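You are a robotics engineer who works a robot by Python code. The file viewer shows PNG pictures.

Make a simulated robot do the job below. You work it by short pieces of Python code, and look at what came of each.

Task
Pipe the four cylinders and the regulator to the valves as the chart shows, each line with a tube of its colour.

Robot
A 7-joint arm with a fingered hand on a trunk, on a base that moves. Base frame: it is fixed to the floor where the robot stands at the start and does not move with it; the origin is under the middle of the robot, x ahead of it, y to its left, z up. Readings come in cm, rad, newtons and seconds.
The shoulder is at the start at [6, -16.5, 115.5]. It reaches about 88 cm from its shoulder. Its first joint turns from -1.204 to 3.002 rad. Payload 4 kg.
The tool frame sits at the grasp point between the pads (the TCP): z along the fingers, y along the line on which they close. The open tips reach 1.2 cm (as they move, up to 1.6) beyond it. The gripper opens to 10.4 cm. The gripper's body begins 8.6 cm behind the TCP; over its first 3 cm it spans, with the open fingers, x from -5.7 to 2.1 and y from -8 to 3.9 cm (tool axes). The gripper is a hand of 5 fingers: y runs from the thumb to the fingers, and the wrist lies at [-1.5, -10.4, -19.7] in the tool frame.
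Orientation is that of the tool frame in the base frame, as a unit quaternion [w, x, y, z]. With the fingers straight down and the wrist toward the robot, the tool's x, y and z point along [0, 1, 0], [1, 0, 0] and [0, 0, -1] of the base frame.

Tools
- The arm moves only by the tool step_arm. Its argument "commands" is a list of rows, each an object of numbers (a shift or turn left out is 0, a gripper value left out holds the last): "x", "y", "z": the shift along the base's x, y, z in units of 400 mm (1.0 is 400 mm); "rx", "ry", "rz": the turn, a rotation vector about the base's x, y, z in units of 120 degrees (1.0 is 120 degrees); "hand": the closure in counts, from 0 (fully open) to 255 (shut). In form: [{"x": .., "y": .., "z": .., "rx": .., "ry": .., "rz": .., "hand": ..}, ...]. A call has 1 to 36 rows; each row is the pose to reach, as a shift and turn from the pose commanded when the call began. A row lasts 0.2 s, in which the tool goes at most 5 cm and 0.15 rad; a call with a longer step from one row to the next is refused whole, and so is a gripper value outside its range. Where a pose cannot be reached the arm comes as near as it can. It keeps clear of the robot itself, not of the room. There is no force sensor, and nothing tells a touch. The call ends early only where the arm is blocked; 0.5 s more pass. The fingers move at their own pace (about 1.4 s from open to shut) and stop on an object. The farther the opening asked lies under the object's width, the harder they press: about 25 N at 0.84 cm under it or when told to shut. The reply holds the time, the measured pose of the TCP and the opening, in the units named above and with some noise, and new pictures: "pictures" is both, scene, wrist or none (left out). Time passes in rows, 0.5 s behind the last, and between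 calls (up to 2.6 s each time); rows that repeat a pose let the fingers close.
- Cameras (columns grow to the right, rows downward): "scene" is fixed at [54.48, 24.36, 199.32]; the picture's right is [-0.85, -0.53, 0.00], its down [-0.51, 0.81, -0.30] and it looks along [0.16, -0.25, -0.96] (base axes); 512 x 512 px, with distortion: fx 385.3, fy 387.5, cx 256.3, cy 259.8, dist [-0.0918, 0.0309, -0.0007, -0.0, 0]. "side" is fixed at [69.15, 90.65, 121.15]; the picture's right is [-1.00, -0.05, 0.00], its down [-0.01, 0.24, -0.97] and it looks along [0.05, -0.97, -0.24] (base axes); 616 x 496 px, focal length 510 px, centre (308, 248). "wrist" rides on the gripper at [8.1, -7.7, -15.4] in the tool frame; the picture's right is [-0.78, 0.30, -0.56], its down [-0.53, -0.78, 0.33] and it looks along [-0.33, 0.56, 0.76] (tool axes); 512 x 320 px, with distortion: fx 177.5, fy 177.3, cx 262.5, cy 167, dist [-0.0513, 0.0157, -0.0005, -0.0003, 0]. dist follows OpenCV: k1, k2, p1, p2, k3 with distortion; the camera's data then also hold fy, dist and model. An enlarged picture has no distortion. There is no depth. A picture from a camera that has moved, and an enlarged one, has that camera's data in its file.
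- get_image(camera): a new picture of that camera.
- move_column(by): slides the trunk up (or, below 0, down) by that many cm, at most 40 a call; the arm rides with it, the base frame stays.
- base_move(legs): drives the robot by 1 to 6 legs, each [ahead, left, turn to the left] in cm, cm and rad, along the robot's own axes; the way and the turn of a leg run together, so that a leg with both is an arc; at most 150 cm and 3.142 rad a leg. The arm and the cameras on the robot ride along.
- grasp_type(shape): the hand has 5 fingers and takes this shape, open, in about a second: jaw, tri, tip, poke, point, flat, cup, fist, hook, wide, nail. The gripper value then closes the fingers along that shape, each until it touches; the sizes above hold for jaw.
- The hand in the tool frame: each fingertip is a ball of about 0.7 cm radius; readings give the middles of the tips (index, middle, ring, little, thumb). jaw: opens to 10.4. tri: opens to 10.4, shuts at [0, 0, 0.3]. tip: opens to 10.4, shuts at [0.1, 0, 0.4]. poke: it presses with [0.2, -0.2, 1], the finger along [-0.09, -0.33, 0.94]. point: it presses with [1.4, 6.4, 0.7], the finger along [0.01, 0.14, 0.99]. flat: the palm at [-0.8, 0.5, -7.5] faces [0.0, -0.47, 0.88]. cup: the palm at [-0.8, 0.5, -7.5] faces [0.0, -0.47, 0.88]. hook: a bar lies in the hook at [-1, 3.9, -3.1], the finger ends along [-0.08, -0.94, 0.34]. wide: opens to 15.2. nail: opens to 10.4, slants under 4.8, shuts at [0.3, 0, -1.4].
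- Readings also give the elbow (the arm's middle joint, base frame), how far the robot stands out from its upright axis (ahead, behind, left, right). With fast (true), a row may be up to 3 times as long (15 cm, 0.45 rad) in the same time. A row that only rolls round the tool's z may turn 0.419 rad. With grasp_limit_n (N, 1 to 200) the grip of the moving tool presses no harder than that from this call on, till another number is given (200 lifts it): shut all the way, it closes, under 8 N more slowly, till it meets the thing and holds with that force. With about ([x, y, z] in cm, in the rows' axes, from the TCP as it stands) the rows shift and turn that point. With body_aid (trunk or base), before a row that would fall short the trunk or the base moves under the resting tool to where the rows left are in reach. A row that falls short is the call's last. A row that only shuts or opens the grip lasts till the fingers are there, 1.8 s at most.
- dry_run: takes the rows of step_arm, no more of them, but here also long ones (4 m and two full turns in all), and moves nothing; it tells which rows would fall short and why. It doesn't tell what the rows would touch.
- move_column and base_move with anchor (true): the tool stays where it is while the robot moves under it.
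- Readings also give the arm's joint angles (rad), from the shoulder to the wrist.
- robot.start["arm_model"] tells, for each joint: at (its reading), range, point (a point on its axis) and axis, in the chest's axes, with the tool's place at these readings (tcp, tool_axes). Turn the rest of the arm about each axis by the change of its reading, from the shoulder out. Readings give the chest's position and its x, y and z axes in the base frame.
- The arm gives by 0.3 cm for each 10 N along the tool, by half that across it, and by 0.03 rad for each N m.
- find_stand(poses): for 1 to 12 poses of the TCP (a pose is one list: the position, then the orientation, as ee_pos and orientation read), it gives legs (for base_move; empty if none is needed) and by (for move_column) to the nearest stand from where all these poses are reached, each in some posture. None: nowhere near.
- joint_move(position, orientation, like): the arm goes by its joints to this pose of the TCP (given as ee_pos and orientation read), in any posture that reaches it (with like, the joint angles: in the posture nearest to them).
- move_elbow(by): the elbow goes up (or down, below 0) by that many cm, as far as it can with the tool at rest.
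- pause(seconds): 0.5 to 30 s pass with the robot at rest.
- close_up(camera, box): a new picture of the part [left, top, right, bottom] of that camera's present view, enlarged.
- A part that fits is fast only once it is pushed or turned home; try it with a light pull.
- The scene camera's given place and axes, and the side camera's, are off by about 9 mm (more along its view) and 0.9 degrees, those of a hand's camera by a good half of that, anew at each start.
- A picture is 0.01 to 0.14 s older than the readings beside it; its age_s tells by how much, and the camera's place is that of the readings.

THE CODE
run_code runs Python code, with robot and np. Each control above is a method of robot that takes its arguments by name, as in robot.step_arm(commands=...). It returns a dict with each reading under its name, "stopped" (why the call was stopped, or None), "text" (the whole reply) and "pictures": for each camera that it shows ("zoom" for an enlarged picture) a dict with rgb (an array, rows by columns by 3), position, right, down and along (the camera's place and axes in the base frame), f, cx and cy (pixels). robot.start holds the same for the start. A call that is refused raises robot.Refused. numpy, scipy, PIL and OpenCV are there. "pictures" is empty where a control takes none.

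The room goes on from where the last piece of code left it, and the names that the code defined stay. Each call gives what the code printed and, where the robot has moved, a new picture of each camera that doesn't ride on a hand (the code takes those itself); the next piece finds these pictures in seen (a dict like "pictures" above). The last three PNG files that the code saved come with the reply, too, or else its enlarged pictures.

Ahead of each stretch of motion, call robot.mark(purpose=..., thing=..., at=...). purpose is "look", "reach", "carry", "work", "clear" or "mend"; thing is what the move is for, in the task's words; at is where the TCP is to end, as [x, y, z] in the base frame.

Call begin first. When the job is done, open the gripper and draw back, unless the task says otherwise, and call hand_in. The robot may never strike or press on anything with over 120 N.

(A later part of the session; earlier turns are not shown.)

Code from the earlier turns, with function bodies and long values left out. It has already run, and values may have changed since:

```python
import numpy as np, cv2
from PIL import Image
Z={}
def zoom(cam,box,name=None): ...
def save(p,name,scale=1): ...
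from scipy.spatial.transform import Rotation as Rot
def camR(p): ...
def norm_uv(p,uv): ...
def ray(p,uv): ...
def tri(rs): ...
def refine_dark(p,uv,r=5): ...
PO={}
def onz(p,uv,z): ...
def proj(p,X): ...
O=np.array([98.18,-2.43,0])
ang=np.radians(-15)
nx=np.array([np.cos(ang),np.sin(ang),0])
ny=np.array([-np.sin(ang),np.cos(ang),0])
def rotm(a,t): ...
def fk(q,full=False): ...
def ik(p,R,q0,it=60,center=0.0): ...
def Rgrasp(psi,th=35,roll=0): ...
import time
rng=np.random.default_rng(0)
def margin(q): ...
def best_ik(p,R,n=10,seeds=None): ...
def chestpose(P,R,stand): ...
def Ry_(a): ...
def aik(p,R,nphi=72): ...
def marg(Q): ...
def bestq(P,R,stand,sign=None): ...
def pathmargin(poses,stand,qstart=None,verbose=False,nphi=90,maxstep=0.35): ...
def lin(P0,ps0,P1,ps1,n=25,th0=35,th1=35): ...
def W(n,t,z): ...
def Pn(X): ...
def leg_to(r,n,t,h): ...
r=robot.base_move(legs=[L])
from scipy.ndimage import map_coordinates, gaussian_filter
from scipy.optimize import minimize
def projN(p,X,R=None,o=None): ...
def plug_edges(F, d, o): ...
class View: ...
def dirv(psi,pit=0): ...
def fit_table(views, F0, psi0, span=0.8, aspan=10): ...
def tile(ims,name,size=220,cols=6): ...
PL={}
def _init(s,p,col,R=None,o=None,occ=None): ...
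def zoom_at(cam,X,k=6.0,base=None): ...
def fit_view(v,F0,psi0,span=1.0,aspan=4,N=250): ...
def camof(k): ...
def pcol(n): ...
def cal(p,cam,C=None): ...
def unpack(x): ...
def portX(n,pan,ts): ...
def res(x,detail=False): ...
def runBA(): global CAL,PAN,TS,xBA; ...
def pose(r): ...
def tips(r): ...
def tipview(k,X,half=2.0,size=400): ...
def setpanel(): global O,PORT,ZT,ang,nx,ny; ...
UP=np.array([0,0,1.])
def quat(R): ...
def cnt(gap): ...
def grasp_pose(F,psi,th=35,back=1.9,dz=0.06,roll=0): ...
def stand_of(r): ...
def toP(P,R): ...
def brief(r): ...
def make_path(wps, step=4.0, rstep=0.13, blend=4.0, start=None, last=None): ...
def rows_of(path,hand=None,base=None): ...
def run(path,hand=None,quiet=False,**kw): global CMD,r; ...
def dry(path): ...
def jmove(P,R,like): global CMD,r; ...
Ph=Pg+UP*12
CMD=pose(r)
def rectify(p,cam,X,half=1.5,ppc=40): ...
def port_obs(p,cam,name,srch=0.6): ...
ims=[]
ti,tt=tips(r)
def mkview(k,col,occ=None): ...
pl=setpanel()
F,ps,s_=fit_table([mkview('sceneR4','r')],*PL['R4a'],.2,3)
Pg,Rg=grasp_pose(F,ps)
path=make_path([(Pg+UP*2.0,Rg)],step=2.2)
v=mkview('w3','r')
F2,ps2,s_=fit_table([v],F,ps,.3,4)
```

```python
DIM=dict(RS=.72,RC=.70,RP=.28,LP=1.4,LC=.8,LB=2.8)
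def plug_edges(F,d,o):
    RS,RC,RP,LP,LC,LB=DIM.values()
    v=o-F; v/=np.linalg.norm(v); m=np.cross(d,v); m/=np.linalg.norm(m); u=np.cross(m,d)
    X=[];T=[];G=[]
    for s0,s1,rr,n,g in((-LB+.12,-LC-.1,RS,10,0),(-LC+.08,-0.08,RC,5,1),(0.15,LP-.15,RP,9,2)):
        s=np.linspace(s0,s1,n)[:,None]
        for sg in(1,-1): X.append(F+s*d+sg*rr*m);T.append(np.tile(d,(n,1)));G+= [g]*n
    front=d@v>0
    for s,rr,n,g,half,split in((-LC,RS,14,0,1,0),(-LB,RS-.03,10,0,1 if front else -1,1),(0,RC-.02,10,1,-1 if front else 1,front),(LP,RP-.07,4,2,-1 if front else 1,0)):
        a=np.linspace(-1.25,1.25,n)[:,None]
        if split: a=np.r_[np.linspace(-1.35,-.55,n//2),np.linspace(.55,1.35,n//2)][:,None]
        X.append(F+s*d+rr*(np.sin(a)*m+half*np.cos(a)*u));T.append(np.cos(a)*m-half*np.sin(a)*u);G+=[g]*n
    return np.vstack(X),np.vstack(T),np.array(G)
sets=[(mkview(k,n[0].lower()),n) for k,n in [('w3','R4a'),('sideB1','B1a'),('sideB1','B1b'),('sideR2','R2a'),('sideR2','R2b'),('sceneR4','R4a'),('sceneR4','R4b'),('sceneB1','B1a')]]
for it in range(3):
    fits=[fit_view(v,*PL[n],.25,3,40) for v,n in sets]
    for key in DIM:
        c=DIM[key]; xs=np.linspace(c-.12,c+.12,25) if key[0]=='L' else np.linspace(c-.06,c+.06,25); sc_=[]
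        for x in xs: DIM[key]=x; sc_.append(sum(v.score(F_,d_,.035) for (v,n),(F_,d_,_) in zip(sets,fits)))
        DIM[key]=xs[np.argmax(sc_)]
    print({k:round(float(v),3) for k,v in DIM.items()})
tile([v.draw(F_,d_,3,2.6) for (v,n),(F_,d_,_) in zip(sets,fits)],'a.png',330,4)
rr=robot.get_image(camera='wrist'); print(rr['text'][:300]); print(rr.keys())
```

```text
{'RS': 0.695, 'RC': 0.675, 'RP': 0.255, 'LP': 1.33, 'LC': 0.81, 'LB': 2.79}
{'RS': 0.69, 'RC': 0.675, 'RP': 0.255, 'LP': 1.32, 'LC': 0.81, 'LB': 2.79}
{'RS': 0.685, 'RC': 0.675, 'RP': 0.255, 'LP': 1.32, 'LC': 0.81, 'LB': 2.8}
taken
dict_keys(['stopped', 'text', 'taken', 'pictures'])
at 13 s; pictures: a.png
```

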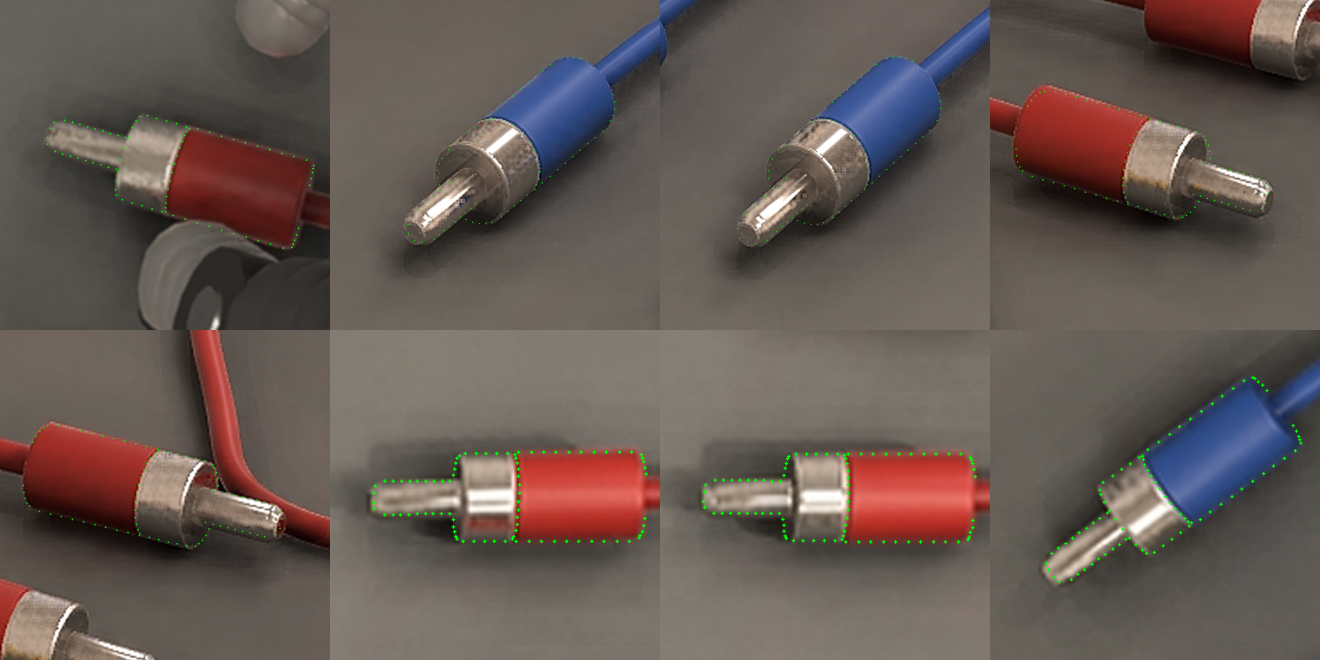

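```python
DIM.update(RS=.695,RC=.68,RP=.26,LP=1.34,LC=.81,LB=2.8)
Ps,Rs=pose(robot.start); pw=robot.start['pictures']['wrist']
WC_R=Rs.T@camR(pw); WC_P=Rs.T@(pw['position']-Ps); print(WC_P)
def pose_from(p): R=camR(p)@WC_R.T; return p['position']-R@WC_P,R
def now():
    p=robot.get_image(camera='wrist')['pictures']['wrist']; return pose_from(p)
for i in range(4):
    P_,R_=now(); print(P_-CMD[0],np.degrees(Rot.from_matrix(R_@CMD[1].T).as_rotvec()))
print(pose(r)[0]-CMD[0])
v=mkview('w3','r'); F2,ps2,s_=fit_table([v],F,ps,.3,4); print(Pn(F2),ps2+15,s_)
F3,ps3,s_=fit_table([mkview('sceneR4','r')],*PL['R4a'],.2,3); print(Pn(F3),ps3+15,s_)
```

```text
[  8.114  -7.774 -15.585]
[-0.031  0.142 -0.05 ] [ 0.093 -0.062 -0.232]
[-0.031  0.142 -0.05 ] [ 0.093 -0.062 -0.232]
[-0.031  0.142 -0.05 ] [ 0.093 -0.062 -0.232]
[-0.031  0.142 -0.05 ] [ 0.093 -0.062 -0.232]
[0.06  0.142 0.233]
[-20.136 -42.338  82.642] 48.081583786679225 0.3563163272712503
[-19.986 -42.462  82.642] 47.53864616564479 0.4625072663617917
at 13 s; pictures: none, as the robot has not moved
```

```python
GT=np.array([0.04,0,0.30]); ZP=PAN[5]+.75
Z['w3']=zoom_at('wrist',F-dirv(ps),4); v=mkview('w3','r'); F2,ps2,s_=fit_table([v],F,ps,.3,4); print(Pn(F2),ps2+15,s_)
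Pg,Rg=grasp_pose(F2,ps2,dz=.1); P_,R_=now(); off=P_-CMD[0]
Pc=Pg-off*np.array([1,1,0])
path=make_path([(Pc,Rg)],step=1.5); path+=[path[-1]]
run(path)
run([CMD],255); print(r['fingertips'])
Z['w4']=zoom_at('wrist',F-dirv(ps),4); Z['d4']=zoom_at('side',F-dirv(ps)*2,10)
save(Z['w4'],'a.png',1.5); save(Z['d4'],'b.png')
```

```text
[-20.136 -42.339  82.642] 48.03953095281919 0.3568778891320603
t 14.0 TCP(n,t,z) [-21.5  -43.92  83.12] gap 2.67 q [-0.248, 0.895, 0.408, 1.696, 0.986, -0.864, 0.782] elb [-69. -40.  95.] H 115.41 stopped None | err [0.01 0.12 0.16] [ 0.   -0.06 -0.17]
t 14.7 TCP(n,t,z) [-21.52 -44.18  83.14] gap 0.9 q [-0.248, 0.895, 0.41, 1.695, 0.986, -0.862, 0.78] elb [-69. -40.  95.] H 115.41 stopped None | err [-0.08 -0.12  0.18] [-0.13 -0.13 -0.07]
[[0.12, 1.25, 0.41], [-0.89, -0.41, -4.75], [-2.53, -0.65, -5.49], [-3.75, -0.84, -6.27], [0.14, -1.45, 0.28]]
at 15 s; pictures: scene, side, a.png, b.png
```

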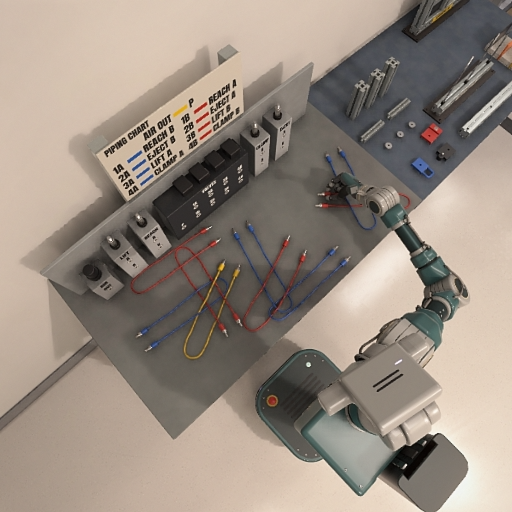

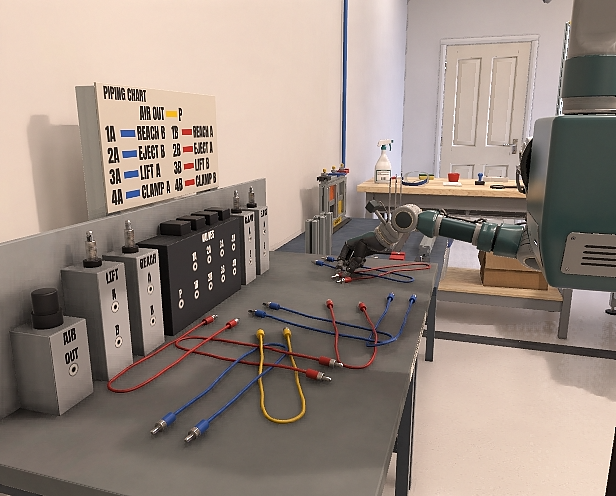

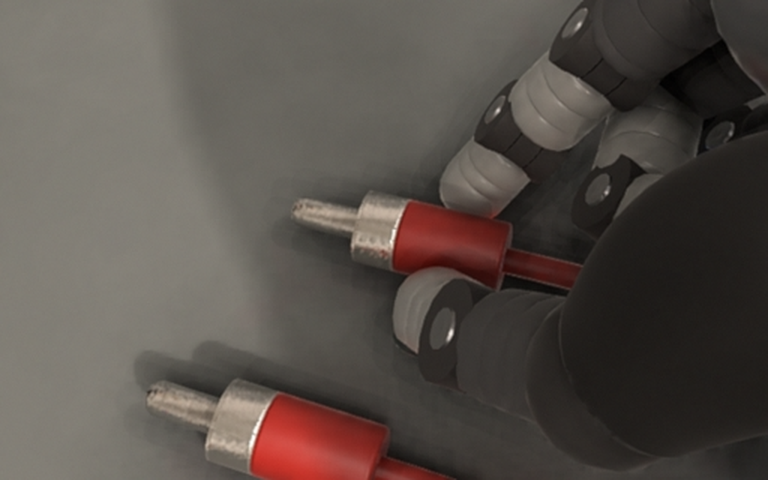

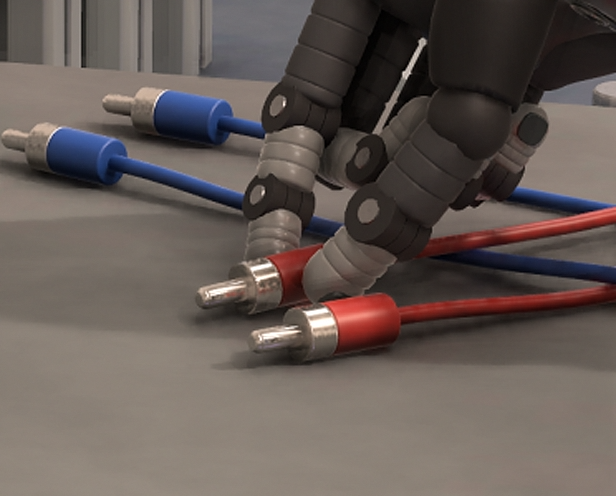

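```python
def camtool(p,P,R): return R.T@(p['position']-P),np.degrees(Rot.from_matrix(R.T@camR(p)@WC_R.T).as_rotvec())
print(camtool(Z['w1'],*pose(dict(ee_pos=[67.59,21.8,126.03],orientation=[-0.002,0.791,0.612,0.0]))))
print(camtool(Z['w4'],*pose(r)))
p=robot.get_image(camera='wrist')['pictures']['wrist']; print(camtool(p,*pose(r)))
print(r['text'])
def fkworld(r):
    p,R=fk(np.array(r['joint angles'])); C=np.array(r['chest axes']).T; return np.array(r['chest position'])+C@p,C@R
print(fkworld(r)[0],pose(r)[0],CMD[0])
```

```text
(array([  8.016,  -7.687, -15.646]), array([-0.02 ,  0.157, -0.   ]))
(array([  8.2  ,  -7.813, -15.531]), array([-0.108,  0.103,  0.052]))
(array([  8.2  ,  -7.813, -15.531]), array([-0.108,  0.103,  0.052]))
t: 14.7
ee_pos: [65.96, -39.4, 83.14]
orientation: [-0.084, 0.914, 0.271, 0.289]
finger_gap: 0.9
shape: tip
fingertips: [[0.12, 1.25, 0.41], [-0.89, -0.41, -4.75], [-2.53, -0.65, -5.49], [-3.75, -0.84, -6.27], [0.14, -1.45, 0.28]]
joint angles: [-0.248, 0.895, 0.41, 1.695, 0.986, -0.862, 0.78]
elbow: [20.94, -22.7, 95.09]
joints allow a turn about the tool's z of: [2.967, -2.269]
trunk travel left (down, up): [-65.0, 26.0]
robot x, y, heading: [29.56, 19.68, -0.25]
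stands out: [52.6, 24.0, 24.0, 57.0]
chest position: [29.43, 19.35, 115.41]
chest axes: [[0.9682, -0.2502, -0.0006], [0.2502, 0.9682, 0.0037], [-0.0003, -0.0037, 1.0]]
[ 65.887 -39.286  83.257] [ 65.96 -39.4   83.14] [ 66.041 -39.277  82.964]
at 15 s; pictures: none, as the robot has not moved
```

```python
PSI=np.degrees(ang)
def hold_nominal(th=35,back=1.9,dz=.1):
    P,R=grasp_pose(np.zeros(3),0,th,back,dz); return R.T@(-P),R.T@dirv(0)
def port_pose(port,gapn,H,th=35,R=None):
    # collar face gapn cm in front of the port
    if R is None: R=Rgrasp(PSI,th) if th>0 else Rgrasp(PSI+180,th)
    return PORT[port]-nx*gapn-R@H[0],R
HOLD=hold_nominal()
Pp,Rp=port_pose('CLAMPB',2.4,HOLD)
robot.mark(purpose='carry',thing='red tube plug to CLAMP B',at=port_pose('CLAMPB',0,HOLD)[0].round(1).tolist())
path=make_path([(CMD[0]+UP*5,CMD[1]),(Pp-nx*4,Rp),(Pp,Rp)],step=3,rstep=.12); print(len(path)); dry(path)
```

```text
12
dry: every row is in reach
fingertips at the last pose, as now bent (base frame): [[85.2, -34.7, 87.5], [82.0, -32.2, 91.2], [80.3, -31.4, 90.9], [79.0, -31.0, 90.8], [85.8, -32.2, 87.7]]
at 15 s; pictures: scene, side
```

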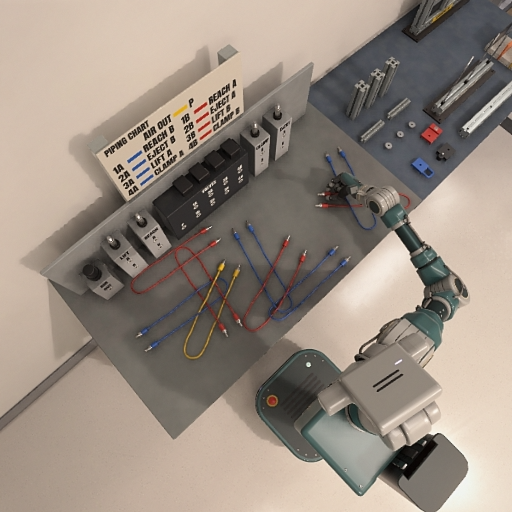

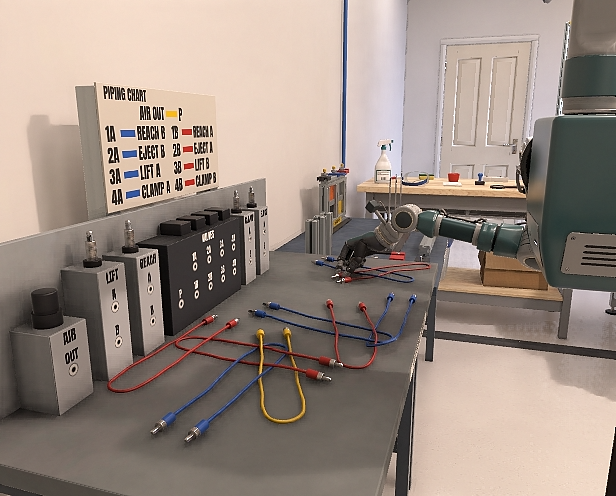

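```python
path=make_path([(CMD[0]+UP*5,CMD[1]),(Pp-nx*4,Rp),(Pp,Rp)],step=2.4,rstep=.11)
run(path); print(r['fingertips']); time.sleep(.6)
X=PORT['CLAMPB']-nx*1.6
Z['wi']=zoom_at('wrist',X,5); Z['di']=zoom_at('side',X,10); Z['si']=zoom_at('scene',X,10)
save(Z['wi'],'a.png',1.5); save(Z['di'],'b.png'); save(Z['si'],'c.png')
```

```text
t 17.8 TCP(n,t,z) [ -4.44 -33.66  87.78] gap 0.67 q [0.614, 0.468, -0.234, 1.485, -0.178, -1.538, 1.82] elb [-47. -28.  92.] H 115.6 stopped None | err [ 0.01 -0.22 -0.09] [ 0.1   0.13 -0.09]
[[0.19, 1.04, 0.41], [-0.84, -0.13, -5.94], [-2.53, -0.48, -6.6], [-3.73, -0.64, -6.99], [0.18, -1.28, 0.3]]
at 20 s; pictures: scene, side, a.png, b.png, c.png
```

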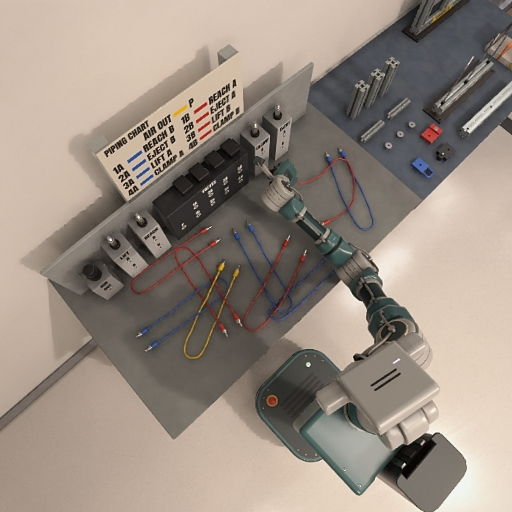

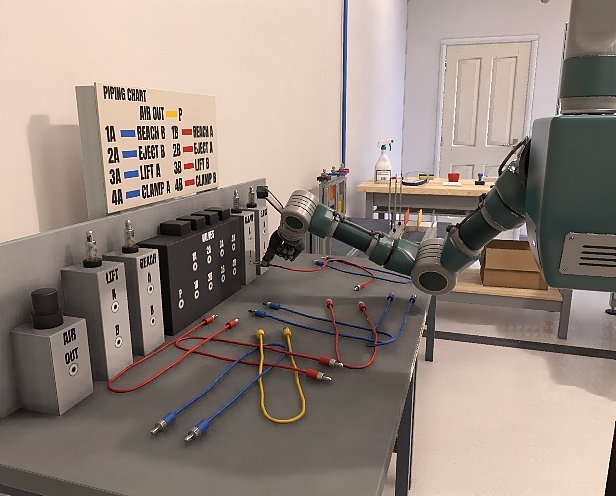

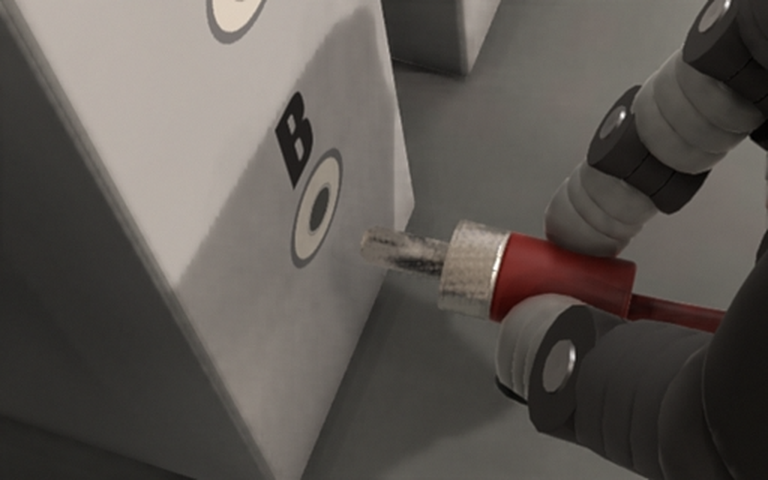

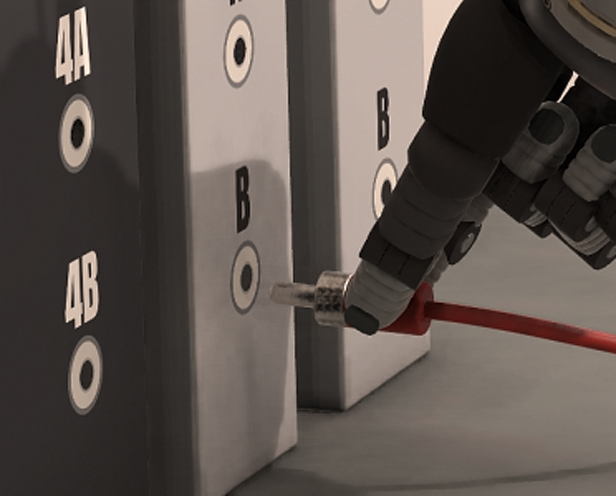

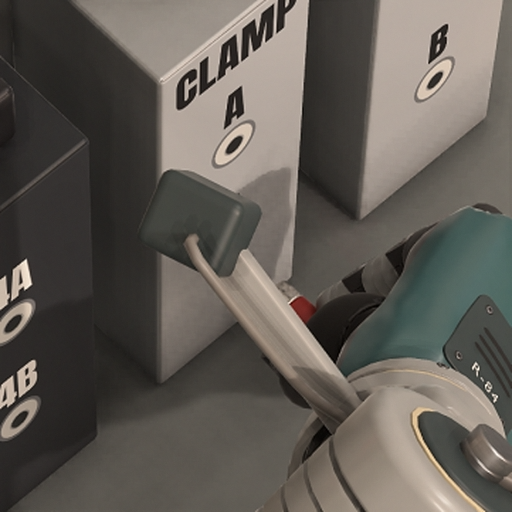

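```python
def occluders():
    P,R=CMD; out=[]
    for c,rr in [((.15,-1.25,.3),.85),((.15,-1.75,-.4),.85),((.2,-2.2,-1.1),.9),((.2,-2.6,-1.8),.95),((.2,-3,-2.6),.95),((.15,1.1,.4),.72),((.2,1.7,-.1),.72),((.3,2.3,-.7),.8)]: out.append((P+R@np.array(c),rr))
    return out
def local_view(k,col,port,occ):
    cam=camof(k); q,Xo,c,_=port_obs(Z[k],cam,port); R,o=cal(Z[k],cam); ray_=(Xo-o)/np.linalg.norm(Xo-o); sh=PORT[port]-Xo; sh-=ray_*(sh@ray_)
    if c<.7: sh=np.zeros(3)
    return View(Z[k],col,R,o+sh,occ),c,sh
def fit_hand(views,F0,d0,span=.3,aspan=8,N=200,pri=1.0):
    a=np.cross(UP,d0); a/=np.linalg.norm(a); b=np.cross(d0,a); C0=F0-1.0*d0
    def un(x): d=d0+(a*x[3]+b*x[4])*.5; d/=np.linalg.norm(d); return C0+x[0]*d0+x[1]*a+x[2]*b+1.0*d,d
    vis=[v.pts(F0,d0)[3] for v in views]
    f=lambda x,sg:-sum(v.score(*un(x),sg,w) for v,w in zip(views,vis))+pri*.01*((x[:3]**2).sum()/.3**2+(x[3:]**2).sum()/.3**2)
    sc_=np.r_[[span]*3,[np.radians(aspan)*2]*2]
    C=[np.zeros(5)]+[rng.uniform(-1,1,5)*sc_ for _ in range(N)]; C.sort(key=lambda x:f(x,.1)); best=[]
    for x in C[:5]:
        for sg in(.1,.05,.03):
            o=minimize(f,x,args=(sg,),method='Nelder-Mead',options=dict(xatol=.003,fatol=5e-4,initial_simplex=np.vstack([x,x+np.eye(5)*sg]))); x=o.x
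        best.append((o.fun,x))
    best.sort(key=lambda a:a[0]); return (*un(best[0][1]),[round(-b[0],3) for b in best])
def measure(port,col,H=None,shoot=True,cams=('wi','di'),span=.3,aspan=8):
    global MEAS
    H=H or HOLD; F0=CMD[0]+CMD[1]@H[0]; d0=CMD[1]@H[1]; X=(PORT[port]+F0)/2-nx*.4
    if shoot:
        for k in cams: Z[k]=zoom_at(camof(k),X,6)
    occ=occluders(); lv=[local_view(k,col,port,occ) for k in cams]; views=[v for v,c,s in lv]
    F,d,sc_=fit_hand(views,F0,d0,span,aspan); tip=F+DIM['LP']*d
    e=lambda X:(Pn(X)-Pn(PORT[port])).round(2)
    print('port match',[(round(float(c),2),s.round(2)) for v,c,s in lv]); print('tip',e(tip),'collar',e(F),'yaw %.1f pitch %.1f'%(np.degrees(np.arctan2(d@ny,d@nx)),np.degrees(np.arcsin(d[2]))),'scores',np.array(sc_))
    ims=[]
    for v in views:
        s=520/(6*v.pxcm); im=v.draw(F+1.0*d,d,s,3.0) if False else None
        big=v.draw(F,d,s,None,[PORT[port]]); c=(projN(v.p,F+.4*d,v.R,v.o)[0]*s).astype(int)
        ims.append(np.array(Image.fromarray(big).crop((c[0]-260,c[1]-160,c[0]+260,c[1]+160))))
    Image.fromarray(np.hstack(ims)).save('m.png'); MEAS=(F,d); return F,d
F,d=measure('CLAMPB','r')
```

```text
port match [(0.95, array([-0.15,  0.04, -0.05])), (0.89, array([-0., -0.,  0.]))]
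tip [-0.8   0.15 -0.28] collar [-2.14  0.11 -0.35] yaw 1.7 pitch 2.9 scores [0.383 0.383 0.383 0.383 0.239]
at 20 s; pictures: m.png
```

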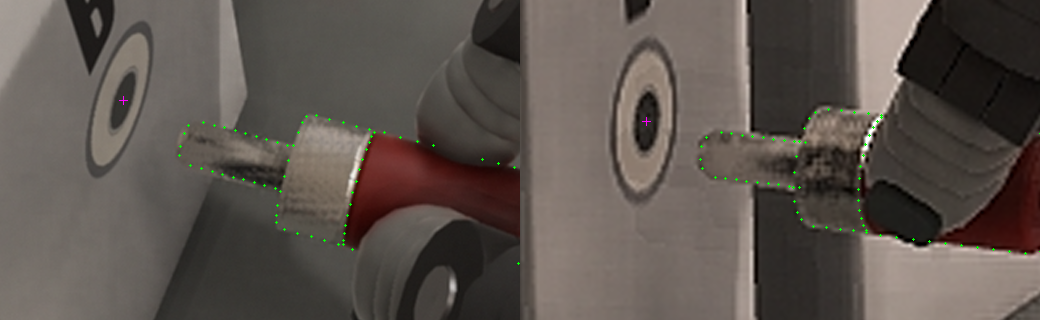

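```python
def aligned(port,tipn,rot=True):
    # pose that puts the measured pin tip on the port axis, tipn cm along it
    F,d=MEAS; tip=F+DIM['LP']*d
    Q=Rot.align_vectors([nx],[d])[0].as_matrix() if rot else np.eye(3)
    return PORT[port]+nx*tipn+Q@(CMD[0]-tip),Q@CMD[1]
def update_hold():
    global HOLD
    F,d=MEAS; HOLD=(CMD[1].T@(F-CMD[0]),CMD[1].T@d)
update_hold(); print(HOLD,hold_nominal())
T=aligned('CLAMPB',-0.3); run(make_path([T],step=1.0)); time.sleep(.5)
F,d=measure('CLAMPB','r')
```

```text
(array([ 1.551, -0.106,  1.904]), array([ 0.846, -0.03 ,  0.532])) (array([1.539, 0.   , 1.472]), array([0.819, 0.   , 0.574]))
t 21.1 TCP(n,t,z) [ -3.89 -33.5   88.45] gap 0.63 q [0.675, 0.449, -0.248, 1.431, -0.192, -1.592, 1.801] elb [-46. -27.  93.] H 115.6 stopped None | err [ 0.07 -0.04  0.12] [ 0.04 -0.28  0.07]
port match [(0.9, array([-0.07,  0.07, -0.05])), (0.84, array([-0.01, -0.  ,  0.01]))]
tip [-0.28  0.1   0.26] collar [-1.62  0.08  0.22] yaw 0.7 pitch 1.8 scores [0.435 0.435 0.434 0.434 0.342]
at 21 s; pictures: scene, side, m.png
```

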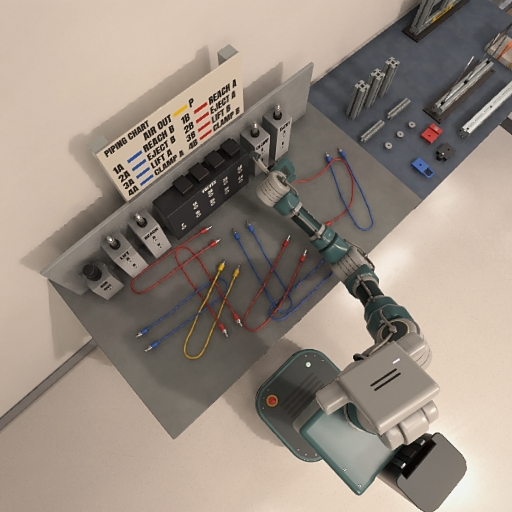

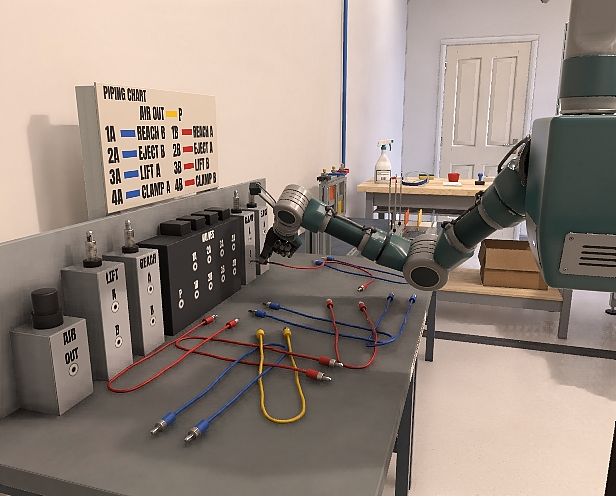

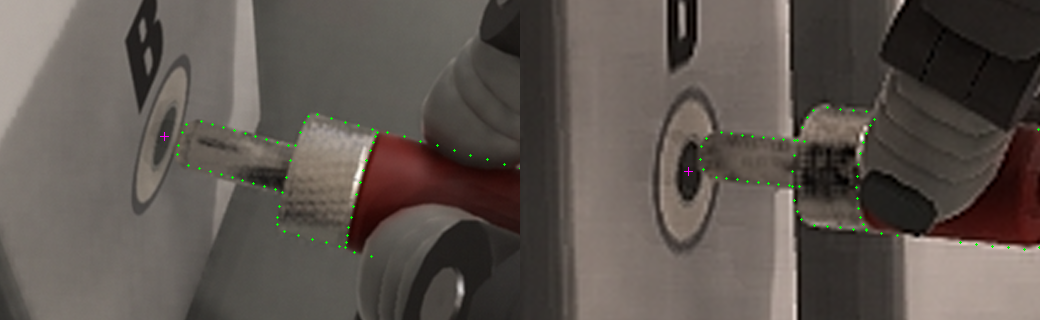

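```python
P1,R1=pose_from(Z['wi']); print(P1-CMD[0],np.degrees(Rot.from_matrix(R1@CMD[1].T).as_rotvec()))
F,d=measure('CLAMPB','r')
P1,R1=pose_from(Z['wi']); print(P1-CMD[0],np.degrees(Rot.from_matrix(R1@CMD[1].T).as_rotvec()))
print(fkworld(r)[0]-CMD[0], r['chest position'], r['chest axes'])
```

```text
[ 0.067 -0.145  0.069] [-0.035 -0.241  0.03 ]
port match [(0.9, array([-0.07,  0.07, -0.05])), (0.84, array([-0.01, -0.  ,  0.01]))]
tip [-0.28  0.1   0.26] collar [-1.62  0.08  0.22] yaw 0.8 pitch 1.8 scores [0.432 0.432 0.432 0.432 0.431]
[ 0.067 -0.145  0.069] [-0.035 -0.241  0.03 ]
[-0.196 -0.021  0.315] [29.6, 19.52, 115.6] [[0.9682, -0.2502, -0.0028], [0.2502, 0.9682, 0.0028], [0.002, -0.0034, 1.0]]
at 21 s; pictures: m.png
```

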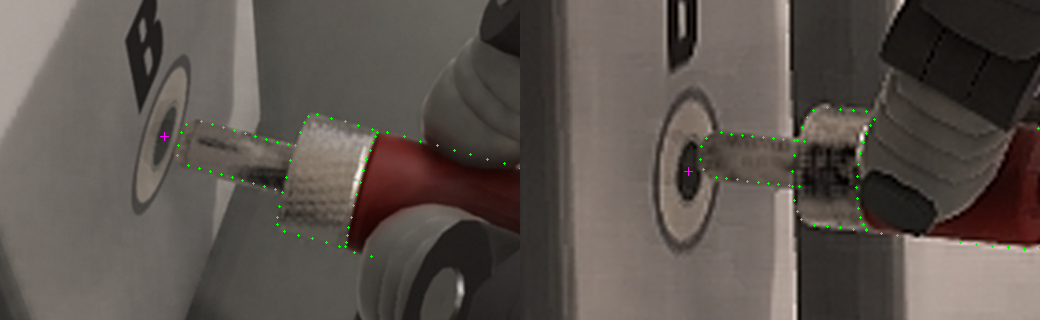

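```python
update_hold()
v=mkview('wi','r'); 
T=aligned('CLAMPB',-0.2,rot=False); print(T[0]-CMD[0]); run([T,T]); time.sleep(.5)
F,d=measure('CLAMPB','r')
P1,R1=pose_from(Z['wi']); print(P1-CMD[0],np.degrees(Rot.from_matrix(R1@CMD[1].T).as_rotvec()))
```

```text
[ 0.049 -0.115 -0.262]
t 21.8 TCP(n,t,z) [ -3.81 -33.6   87.99] gap 0.63 q [0.672, 0.447, -0.248, 1.426, -0.192, -1.585, 1.805] elb [-45. -27.  93.] H 115.6 stopped None | err [ 0.07 -0.03 -0.08] [ 0.05 -0.17  0.06]
port match [(0.91, array([-0.07,  0.05, -0.03])), (0.87, array([-0.01, -0.  ,  0.  ]))]
tip [-0.25  0.01 -0.12] collar [-1.59  0.02 -0.14] yaw -0.4 pitch 0.8 scores [0.461 0.461 0.461 0.461 0.461]
[ 0.045 -0.048  0.012] [-0.032 -0.164 -0.039]
at 22 s; pictures: scene, side, m.png
```

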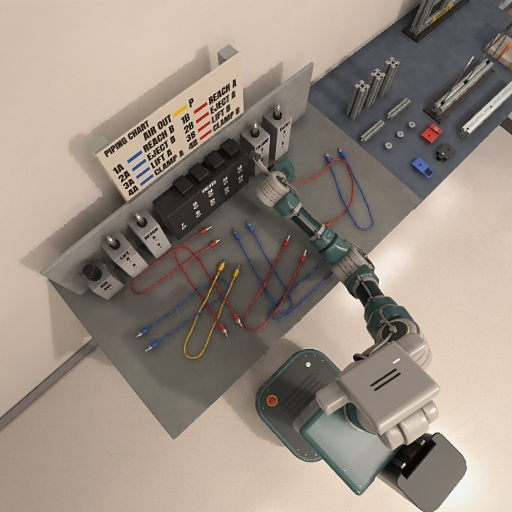

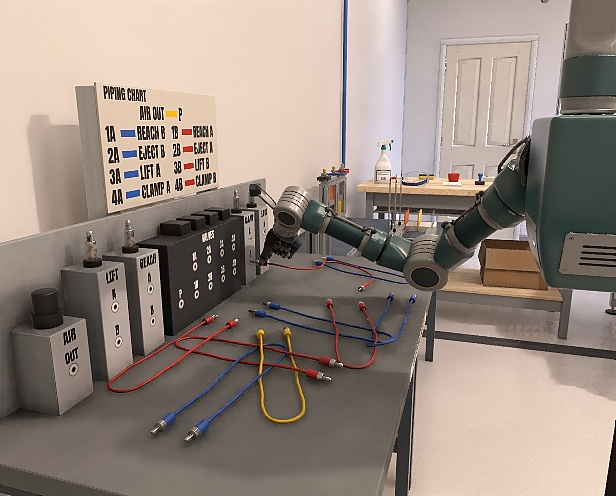

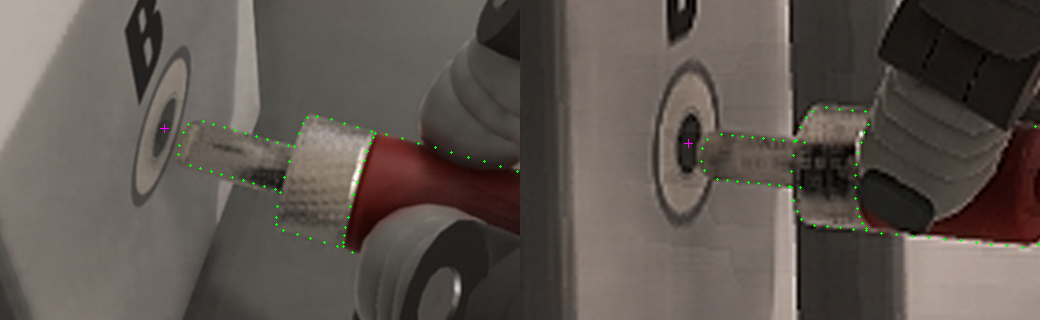

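```python
update_hold()
robot.mark(purpose='work',thing='push the red plug home in CLAMP B',at=(CMD[0]+nx*1.6).round(1).tolist())
P0=CMD[0]+UP*.06; R_=CMD[1]
run([(P0+nx*s,R_) for s in(.2,.45,.75,1.1,1.4,1.65,1.85)]); time.sleep(.3)
print(r['fingertips'])
def measure_in(port,col):
    F0=PORT[port]-nx*.1; H=(CMD[1].T@(F0-CMD[0]),CMD[1].T@nx); return measure(port,col,H)
X=PORT['CLAMPB']-nx*1.0
Z['wi']=zoom_at('wrist',X,6); Z['di']=zoom_at('side',X,12)
Image.fromarray(np.hstack([Z['wi']['rgb'],Z['di']['rgb'][88:408]])).save('a.png')
```

```text
t 23.9 TCP(n,t,z) [ -1.91 -33.56  88.2 ] gap 0.0 q [0.726, 0.424, -0.26, 1.335, -0.204, -1.546, 1.803] elb [-44. -26.  94.] H 115.6 stopped None | err [ 0.13 -0.01  0.07] [ 0.04 -0.28  0.07]
[[0.28, 0.23, 0.42], [-0.88, -0.29, -5.22], [-2.54, -0.83, -5.97], [-3.68, -0.82, -6.58], [-0.41, -0.38, 0.24]]
at 24 s; pictures: scene, side, a.png
```

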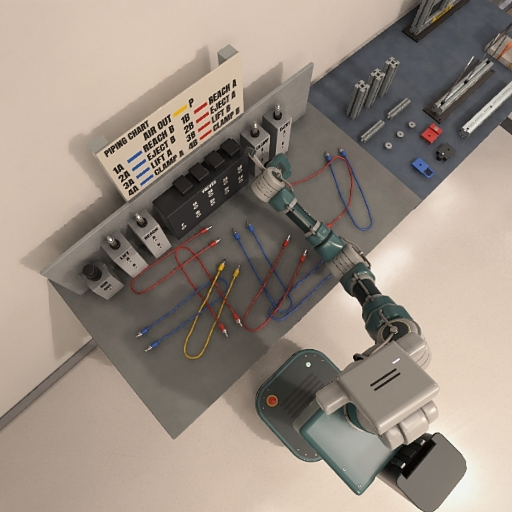

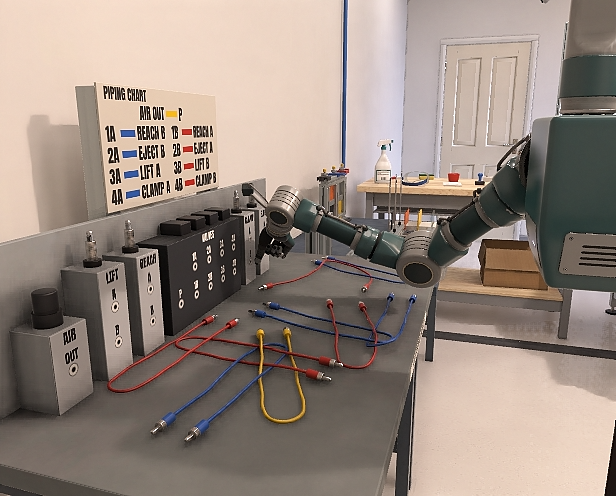

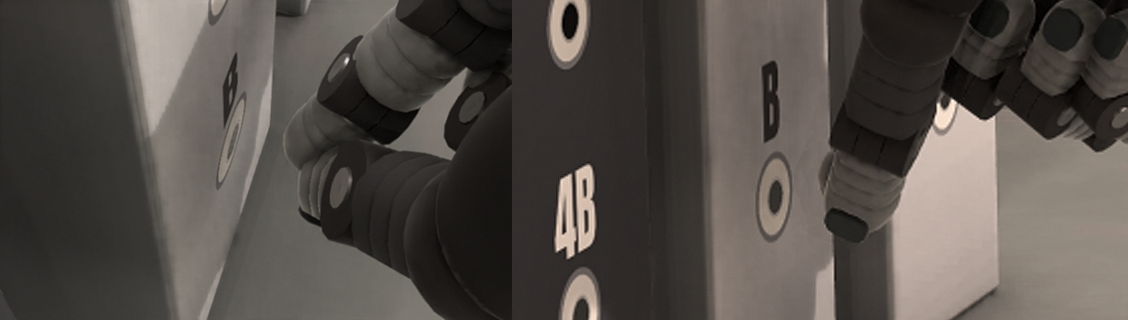

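```python
print(HOLD)
Z['w5']=robot.get_image(camera='wrist')['pictures']['wrist']; save(Z['w5'],'a.png',1.6)
Z['d5']=zoom('side',[240,235,400,315]); save(Z['d5'],'b.png',1.3)
# grip at the pick
Ppk,Rpk=pose(dict(ee_pos=[65.96,-39.4,83.14],orientation=[-0.084,0.914,0.271,0.289]))
ti=Ppk+Rpk@np.array([.12,1.25,.41]); tt=Ppk+Rpk@np.array([.14,-1.45,.28]); print(ti,tt,ZP)
tile([tipview(k,X)[0] for k,X in [('d4',ti),('d4',tt),('w4',ti),('w4',tt)]],'c.png',300,4)
```

```text
(array([ 1.594, -0.225,  1.785]), array([ 0.854, -0.024,  0.519]))
[ 66.921 -40.268  82.877] [ 65.402 -38.034  82.987] 82.64157860686689
at 24 s; pictures: a.png, b.png, c.png
```

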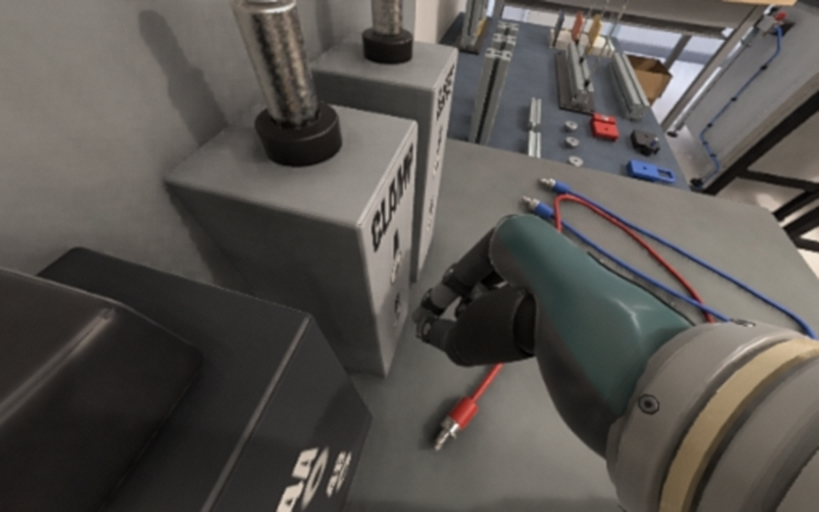

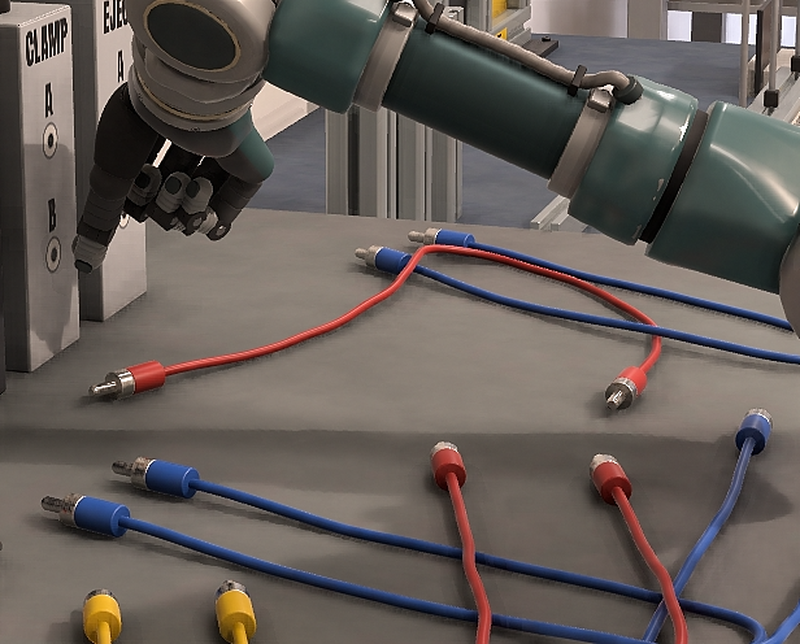

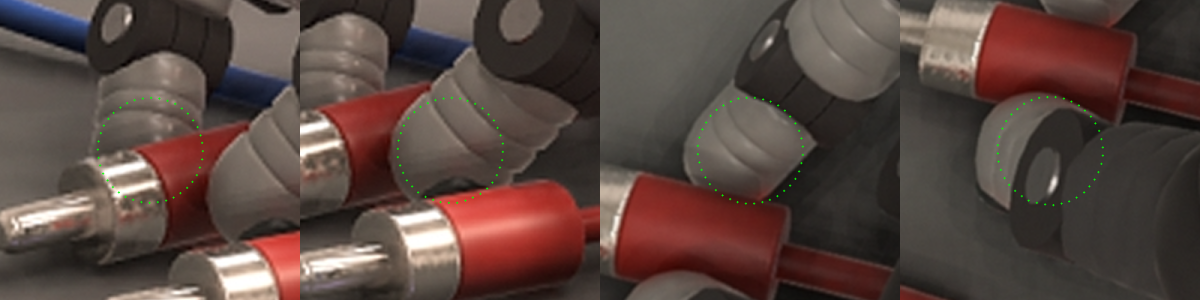

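```python
def onzc(k,uv,z):
    p=Z[k]; R,o=cal(p,camof(k)); d=R@norm_uv(p,uv); return o+d*(z-o[2])/d[2]
def locate(name,F0,psi0,cams=('scene','side'),span=.8,aspan=12,show=True):
    col=name[0].lower(); views=[]
    for c in cams:
        k={'scene':'sl','side':'dl','wrist':'wl'}[c]; Z[k]=zoom_at(c,F0,6 if c!='wrist' else 4); views.append(mkview(k,col))
    F0=np.r_[F0[:2],ZP]; F,ps,s_=fit_table(views,F0,psi0,span,aspan); PL[name]=(F,ps)
    print(name,Pn(F).round(2),'psi',round(ps-PSI,1),'score',round(s_,2))
    ims=[v.draw(F,dirv(ps),max(1,260/(5.6*v.pxcm)),2.8) for v in views]
    if show: tile(ims,'l.png',260,len(ims))
    return F,ps,ims
t_=onzc('w5',np.array([437,447])/1.6,ZP); b_=onzc('w5',np.array([473,400])/1.6,ZP); d_=(t_-b_)/np.linalg.norm(t_-b_)
F,ps,_=locate('R4a',(t_+b_)/2+.7*d_,np.degrees(np.arctan2(d_[1],d_[0])),('wrist','side'))
Pg,Rg=grasp_pose(F,ps); print(Pn(Pg))
p_,R_=chestpose(*toP(Pg,Rg),stand_of(r)); Q,E=aik(p_,R_,36)
for qq,e,mm in zip(Q,E,marg(Q)):
    if mm>.2 and qq[5]<0: print(qq.round(2),e.round(0),round(mm,2))
```

```text
R4a [ -5.35 -27.9   82.64] psi 60.7 score 0.37
[ -6.376 -29.739  82.924]
[ 1.6   1.09 -2.16  1.42  1.   -0.21  1.64] [ 23. -46.  -1.] 0.4
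[ 1.37  1.13 -1.83  1.42  1.09 -0.31  1.41] [ 22. -46.  -4.] 0.74
[ 1.11  1.14 -1.45  1.42  1.11 -0.41  1.26] [ 20. -46.  -7.] 1.09
[ 0.87  1.11 -1.1   1.42  1.08 -0.52  1.14] [ 19. -46. -10.] 1.09
[ 0.68  1.04 -0.79  1.42  1.04 -0.62  1.04] [ 18. -45. -13.] 1.09
[ 0.55  0.96 -0.55  1.42  0.99 -0.72  0.94] [ 18. -44. -17.] 1.09
[ 0.47  0.86 -0.36  1.42  0.93 -0.82  0.84] [ 18. -42. -19.] 1.09
[ 0.43  0.75 -0.19  1.42  0.86 -0.91  0.75] [ 18. -39. -22.] 1.09
[ 0.41  0.64 -0.04  1.42  0.79 -0.99  0.65] [ 19. -37. -24.] 1.01
[ 0.41  0.53  0.09  1.42  0.71 -1.07  0.55] [ 19. -34. -26.] 0.93
[ 0.43  0.42  0.22  1.42  0.63 -1.15  0.45] [ 21. -31. -27.] 0.82
[ 0.47  0.31  0.34  1.42  0.54 -1.21  0.34] [ 22. -27. -28.] 0.71
[ 0.51  0.21  0.46  1.42  0.44 -1.27  0.23] [ 24. -24. -28.] 0.61
[ 0.57  0.11  0.59  1.42  0.35 -1.31  0.12] [ 25. -21. -27.] 0.52
[ 0.63  0.03  0.72  1.42  0.24 -1.34  0.01] [ 27. -19. -26.] 0.43
[ 0.71 -0.05  0.85  1.42  0.14 -1.37 -0.11] [ 29. -16. -25.] 0.35
[ 0.8  -0.12  1.    1.42  0.03 -1.38 -0.23] [ 31. -14. -23.] 0.28
[ 0.9  -0.17  1.15  1.42 -0.07 -1.37 -0.35] [ 33. -12. -20.] 0.23
[ 1.45 -0.19  1.94  1.42 -0.57 -1.19 -0.92] [ 39. -12.  -5.] 0.21
[ 1.55 -0.14  2.09  1.42 -0.66 -1.12 -1.02] [ 40. -13.  -2.] 0.26
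[ 1.65 -0.08  2.24  1.42 -0.74 -1.04 -1.12] [ 40. -15.   1.] 0.32
at 24 s; pictures: l.png
```

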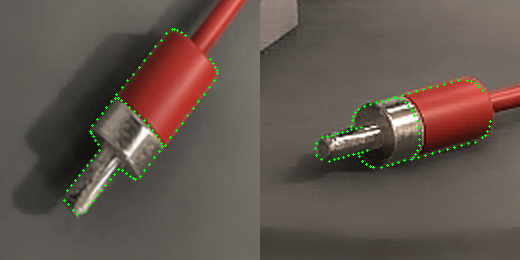

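```python
def hand_spheres(g):
    return [((.1,g/2+.7,.38),.7),((.3,g/2+1.9,-.9),.85),((.5,3.1+.2*g,-3),.95),((.9,2.2,-7.4),1.3),((0,-g/2-.7,.25),.75),((.1,-2.2-.45*g,-1.6),1),((.3,-3.9-.25*g,-4.5),1.3),((.3,-4.5,-8),2.2),
     ((-1,3.1,-3),.95),((-2.9,2.8,-3.7),.92),((-4.7,2.1,-4.6),.9),((-.9,.7,-2.9),.85),((-2.7,.4,-3.7),.85),((-4,.3,-4.5),.8),((-4.8,.8,-8),1.2),((-1.7,-1.5,-10),4),((-1.5,-6,-14),4.3),((-1.5,-10.4,-19.7),6.3),((8.4,-8.2,-16.1),2.3)]
def clearance(path,g=1.4):
    S=hand_spheres(g); C=np.array([c for c,_ in S]); rr=np.array([x for _,x in S]); a=b=(99,0,0)
    for j,(P,R) in enumerate(path):
        X=P+C@R.T; n=-(X-O)@nx-rr; z=X[:,2]-(ZP-.7)-rr; z[[0,4]]=9
        a=min(a,(round(n.min(),1),int(n.argmin()),j)); b=min(b,(round(z.min(),1),int(z.argmin()),j))
    print('clear: panel',[float(x) for x in a],'bench',[float(x) for x in b]); return a[0],b[0]
def go(path,hand=None,g=1.4,minp=.3,**kw):
    a,b=clearance(path,g)
    if a<minp or b<0: raise RuntimeError('too close')
    t=dry(path)
    if not t.startswith('every row'): raise RuntimeError('reach')
    return run(path,hand,**kw)
def dry(path): 
    k=max(1,int(np.ceil(len(path)/36))); pth=path[::-1][::k][::-1]
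    t=robot.dry_run(commands=rows_of(pth))['text']
    if not t.startswith('every row'): print('dry:',t[:700])
    return t
GT=np.array([0.1,0,0.33])
Pg,Rg=grasp_pose(F,ps,back=1.8,dz=-.2)
robot.mark(purpose='mend',thing='red tube plug that slipped out',at=Pg.round(1).tolist())
r=robot.move_elbow(by=10); brief(r)
path=make_path([(CMD[0]-nx*4,CMD[1]),(Pg+UP*4,Rg),(Pg,Rg)],step=1.6,blend=2.5)
go(path,cnt(2.6),2.6); print(r['fingertips']); time.sleep(.3)
Z['w4']=zoom_at('wrist',F-dirv(ps),5); Z['d4']=zoom_at('side',F-dirv(ps)*2,12)
Image.fromarray(np.hstack([Z['w4']['rgb'],Z['d4']['rgb'][88:408]])).save('a.png'); print([t[2] for t in tips(r)])
```

```text
t 25.4 TCP(n,t,z) [ -1.89 -33.58  88.17] gap 0.0 q [1.047, 0.773, -1.045, 1.333, 0.353, -1.511, 2.269] elb [-43. -35. 103.] H 115.56 stopped None | err [ 0.15 -0.03  0.04] [-0.04 -0.26 -0.08]
clear: panel [1.6, 18.0, 0.0] bench [0.8, 1.0, 13.0]
t 28.5 TCP(n,t,z) [ -6.3  -29.69  83.27] gap 2.65 q [0.899, 1.112, -1.14, 1.431, 1.066, -0.504, 1.178] elb [-52. -42. 106.] H 115.69 stopped None | err [0.06 0.   0.62] [ 0.11 -0.45 -0.  ]
[[0.02, 2.09, 0.47], [-0.74, -0.45, -4.78], [-2.58, -0.69, -5.52], [-3.73, -0.81, -6.21], [0.05, -2.11, 0.36]]
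[np.float64(82.9073058915158), np.float64(82.99653180710676)]
at 29 s; pictures: scene, side, a.png
```

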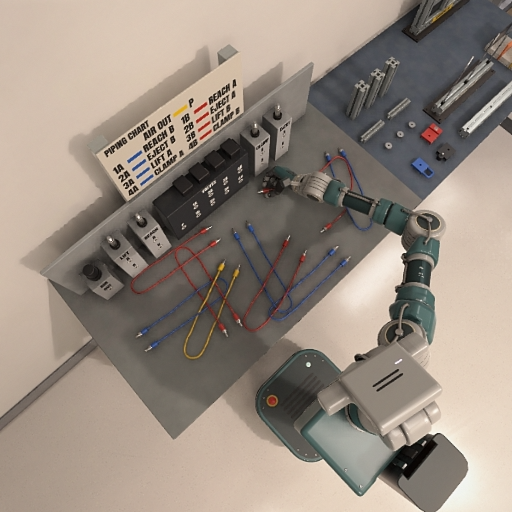

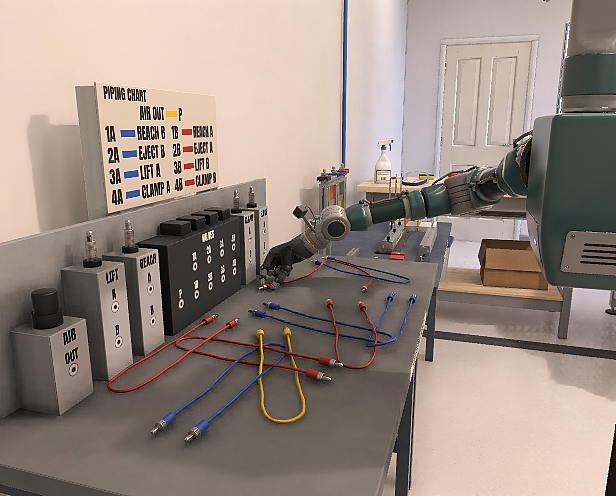

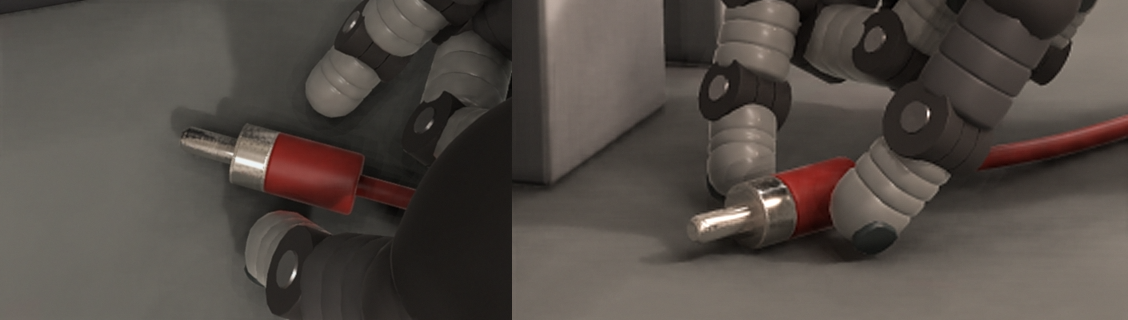

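```python
ti,tt=tips(r)
Z['d4']=zoom_at('side',F-dirv(ps)*4+UP,8); save(Z['d4'],'a.png',1.6)
Z['s4']=zoom_at('scene',F-dirv(ps)*3,10)
Z['d4b']=zoom_at('side',F-dirv(ps)*2,14)
tile([tipview(k,X)[0] for k,X in [('d4b',ti),('d4b',tt),('w4',ti),('w4',tt)]],'b.png',330,4)
Fh,dh,s_=fit_hand([mkview('w4','r',occluders()[:0]),mkview('d4b','r',[(tt,.85)])],F,dirv(ps)); print(Fh,dh,s_,F)
print(now()[0]-CMD[0], fkworld(r)[0]-CMD[0])
```

```text
[ 85.686 -27.79   82.706] [0.705 0.709 0.004] [np.float64(0.707), np.float64(0.707), np.float64(0.707), np.float64(0.518), np.float64(0.516)] [ 85.808 -27.892  82.642]
[0.06  0.064 0.522] [-0.059  0.034  0.662]
at 29 s; pictures: a.png, b.png
```

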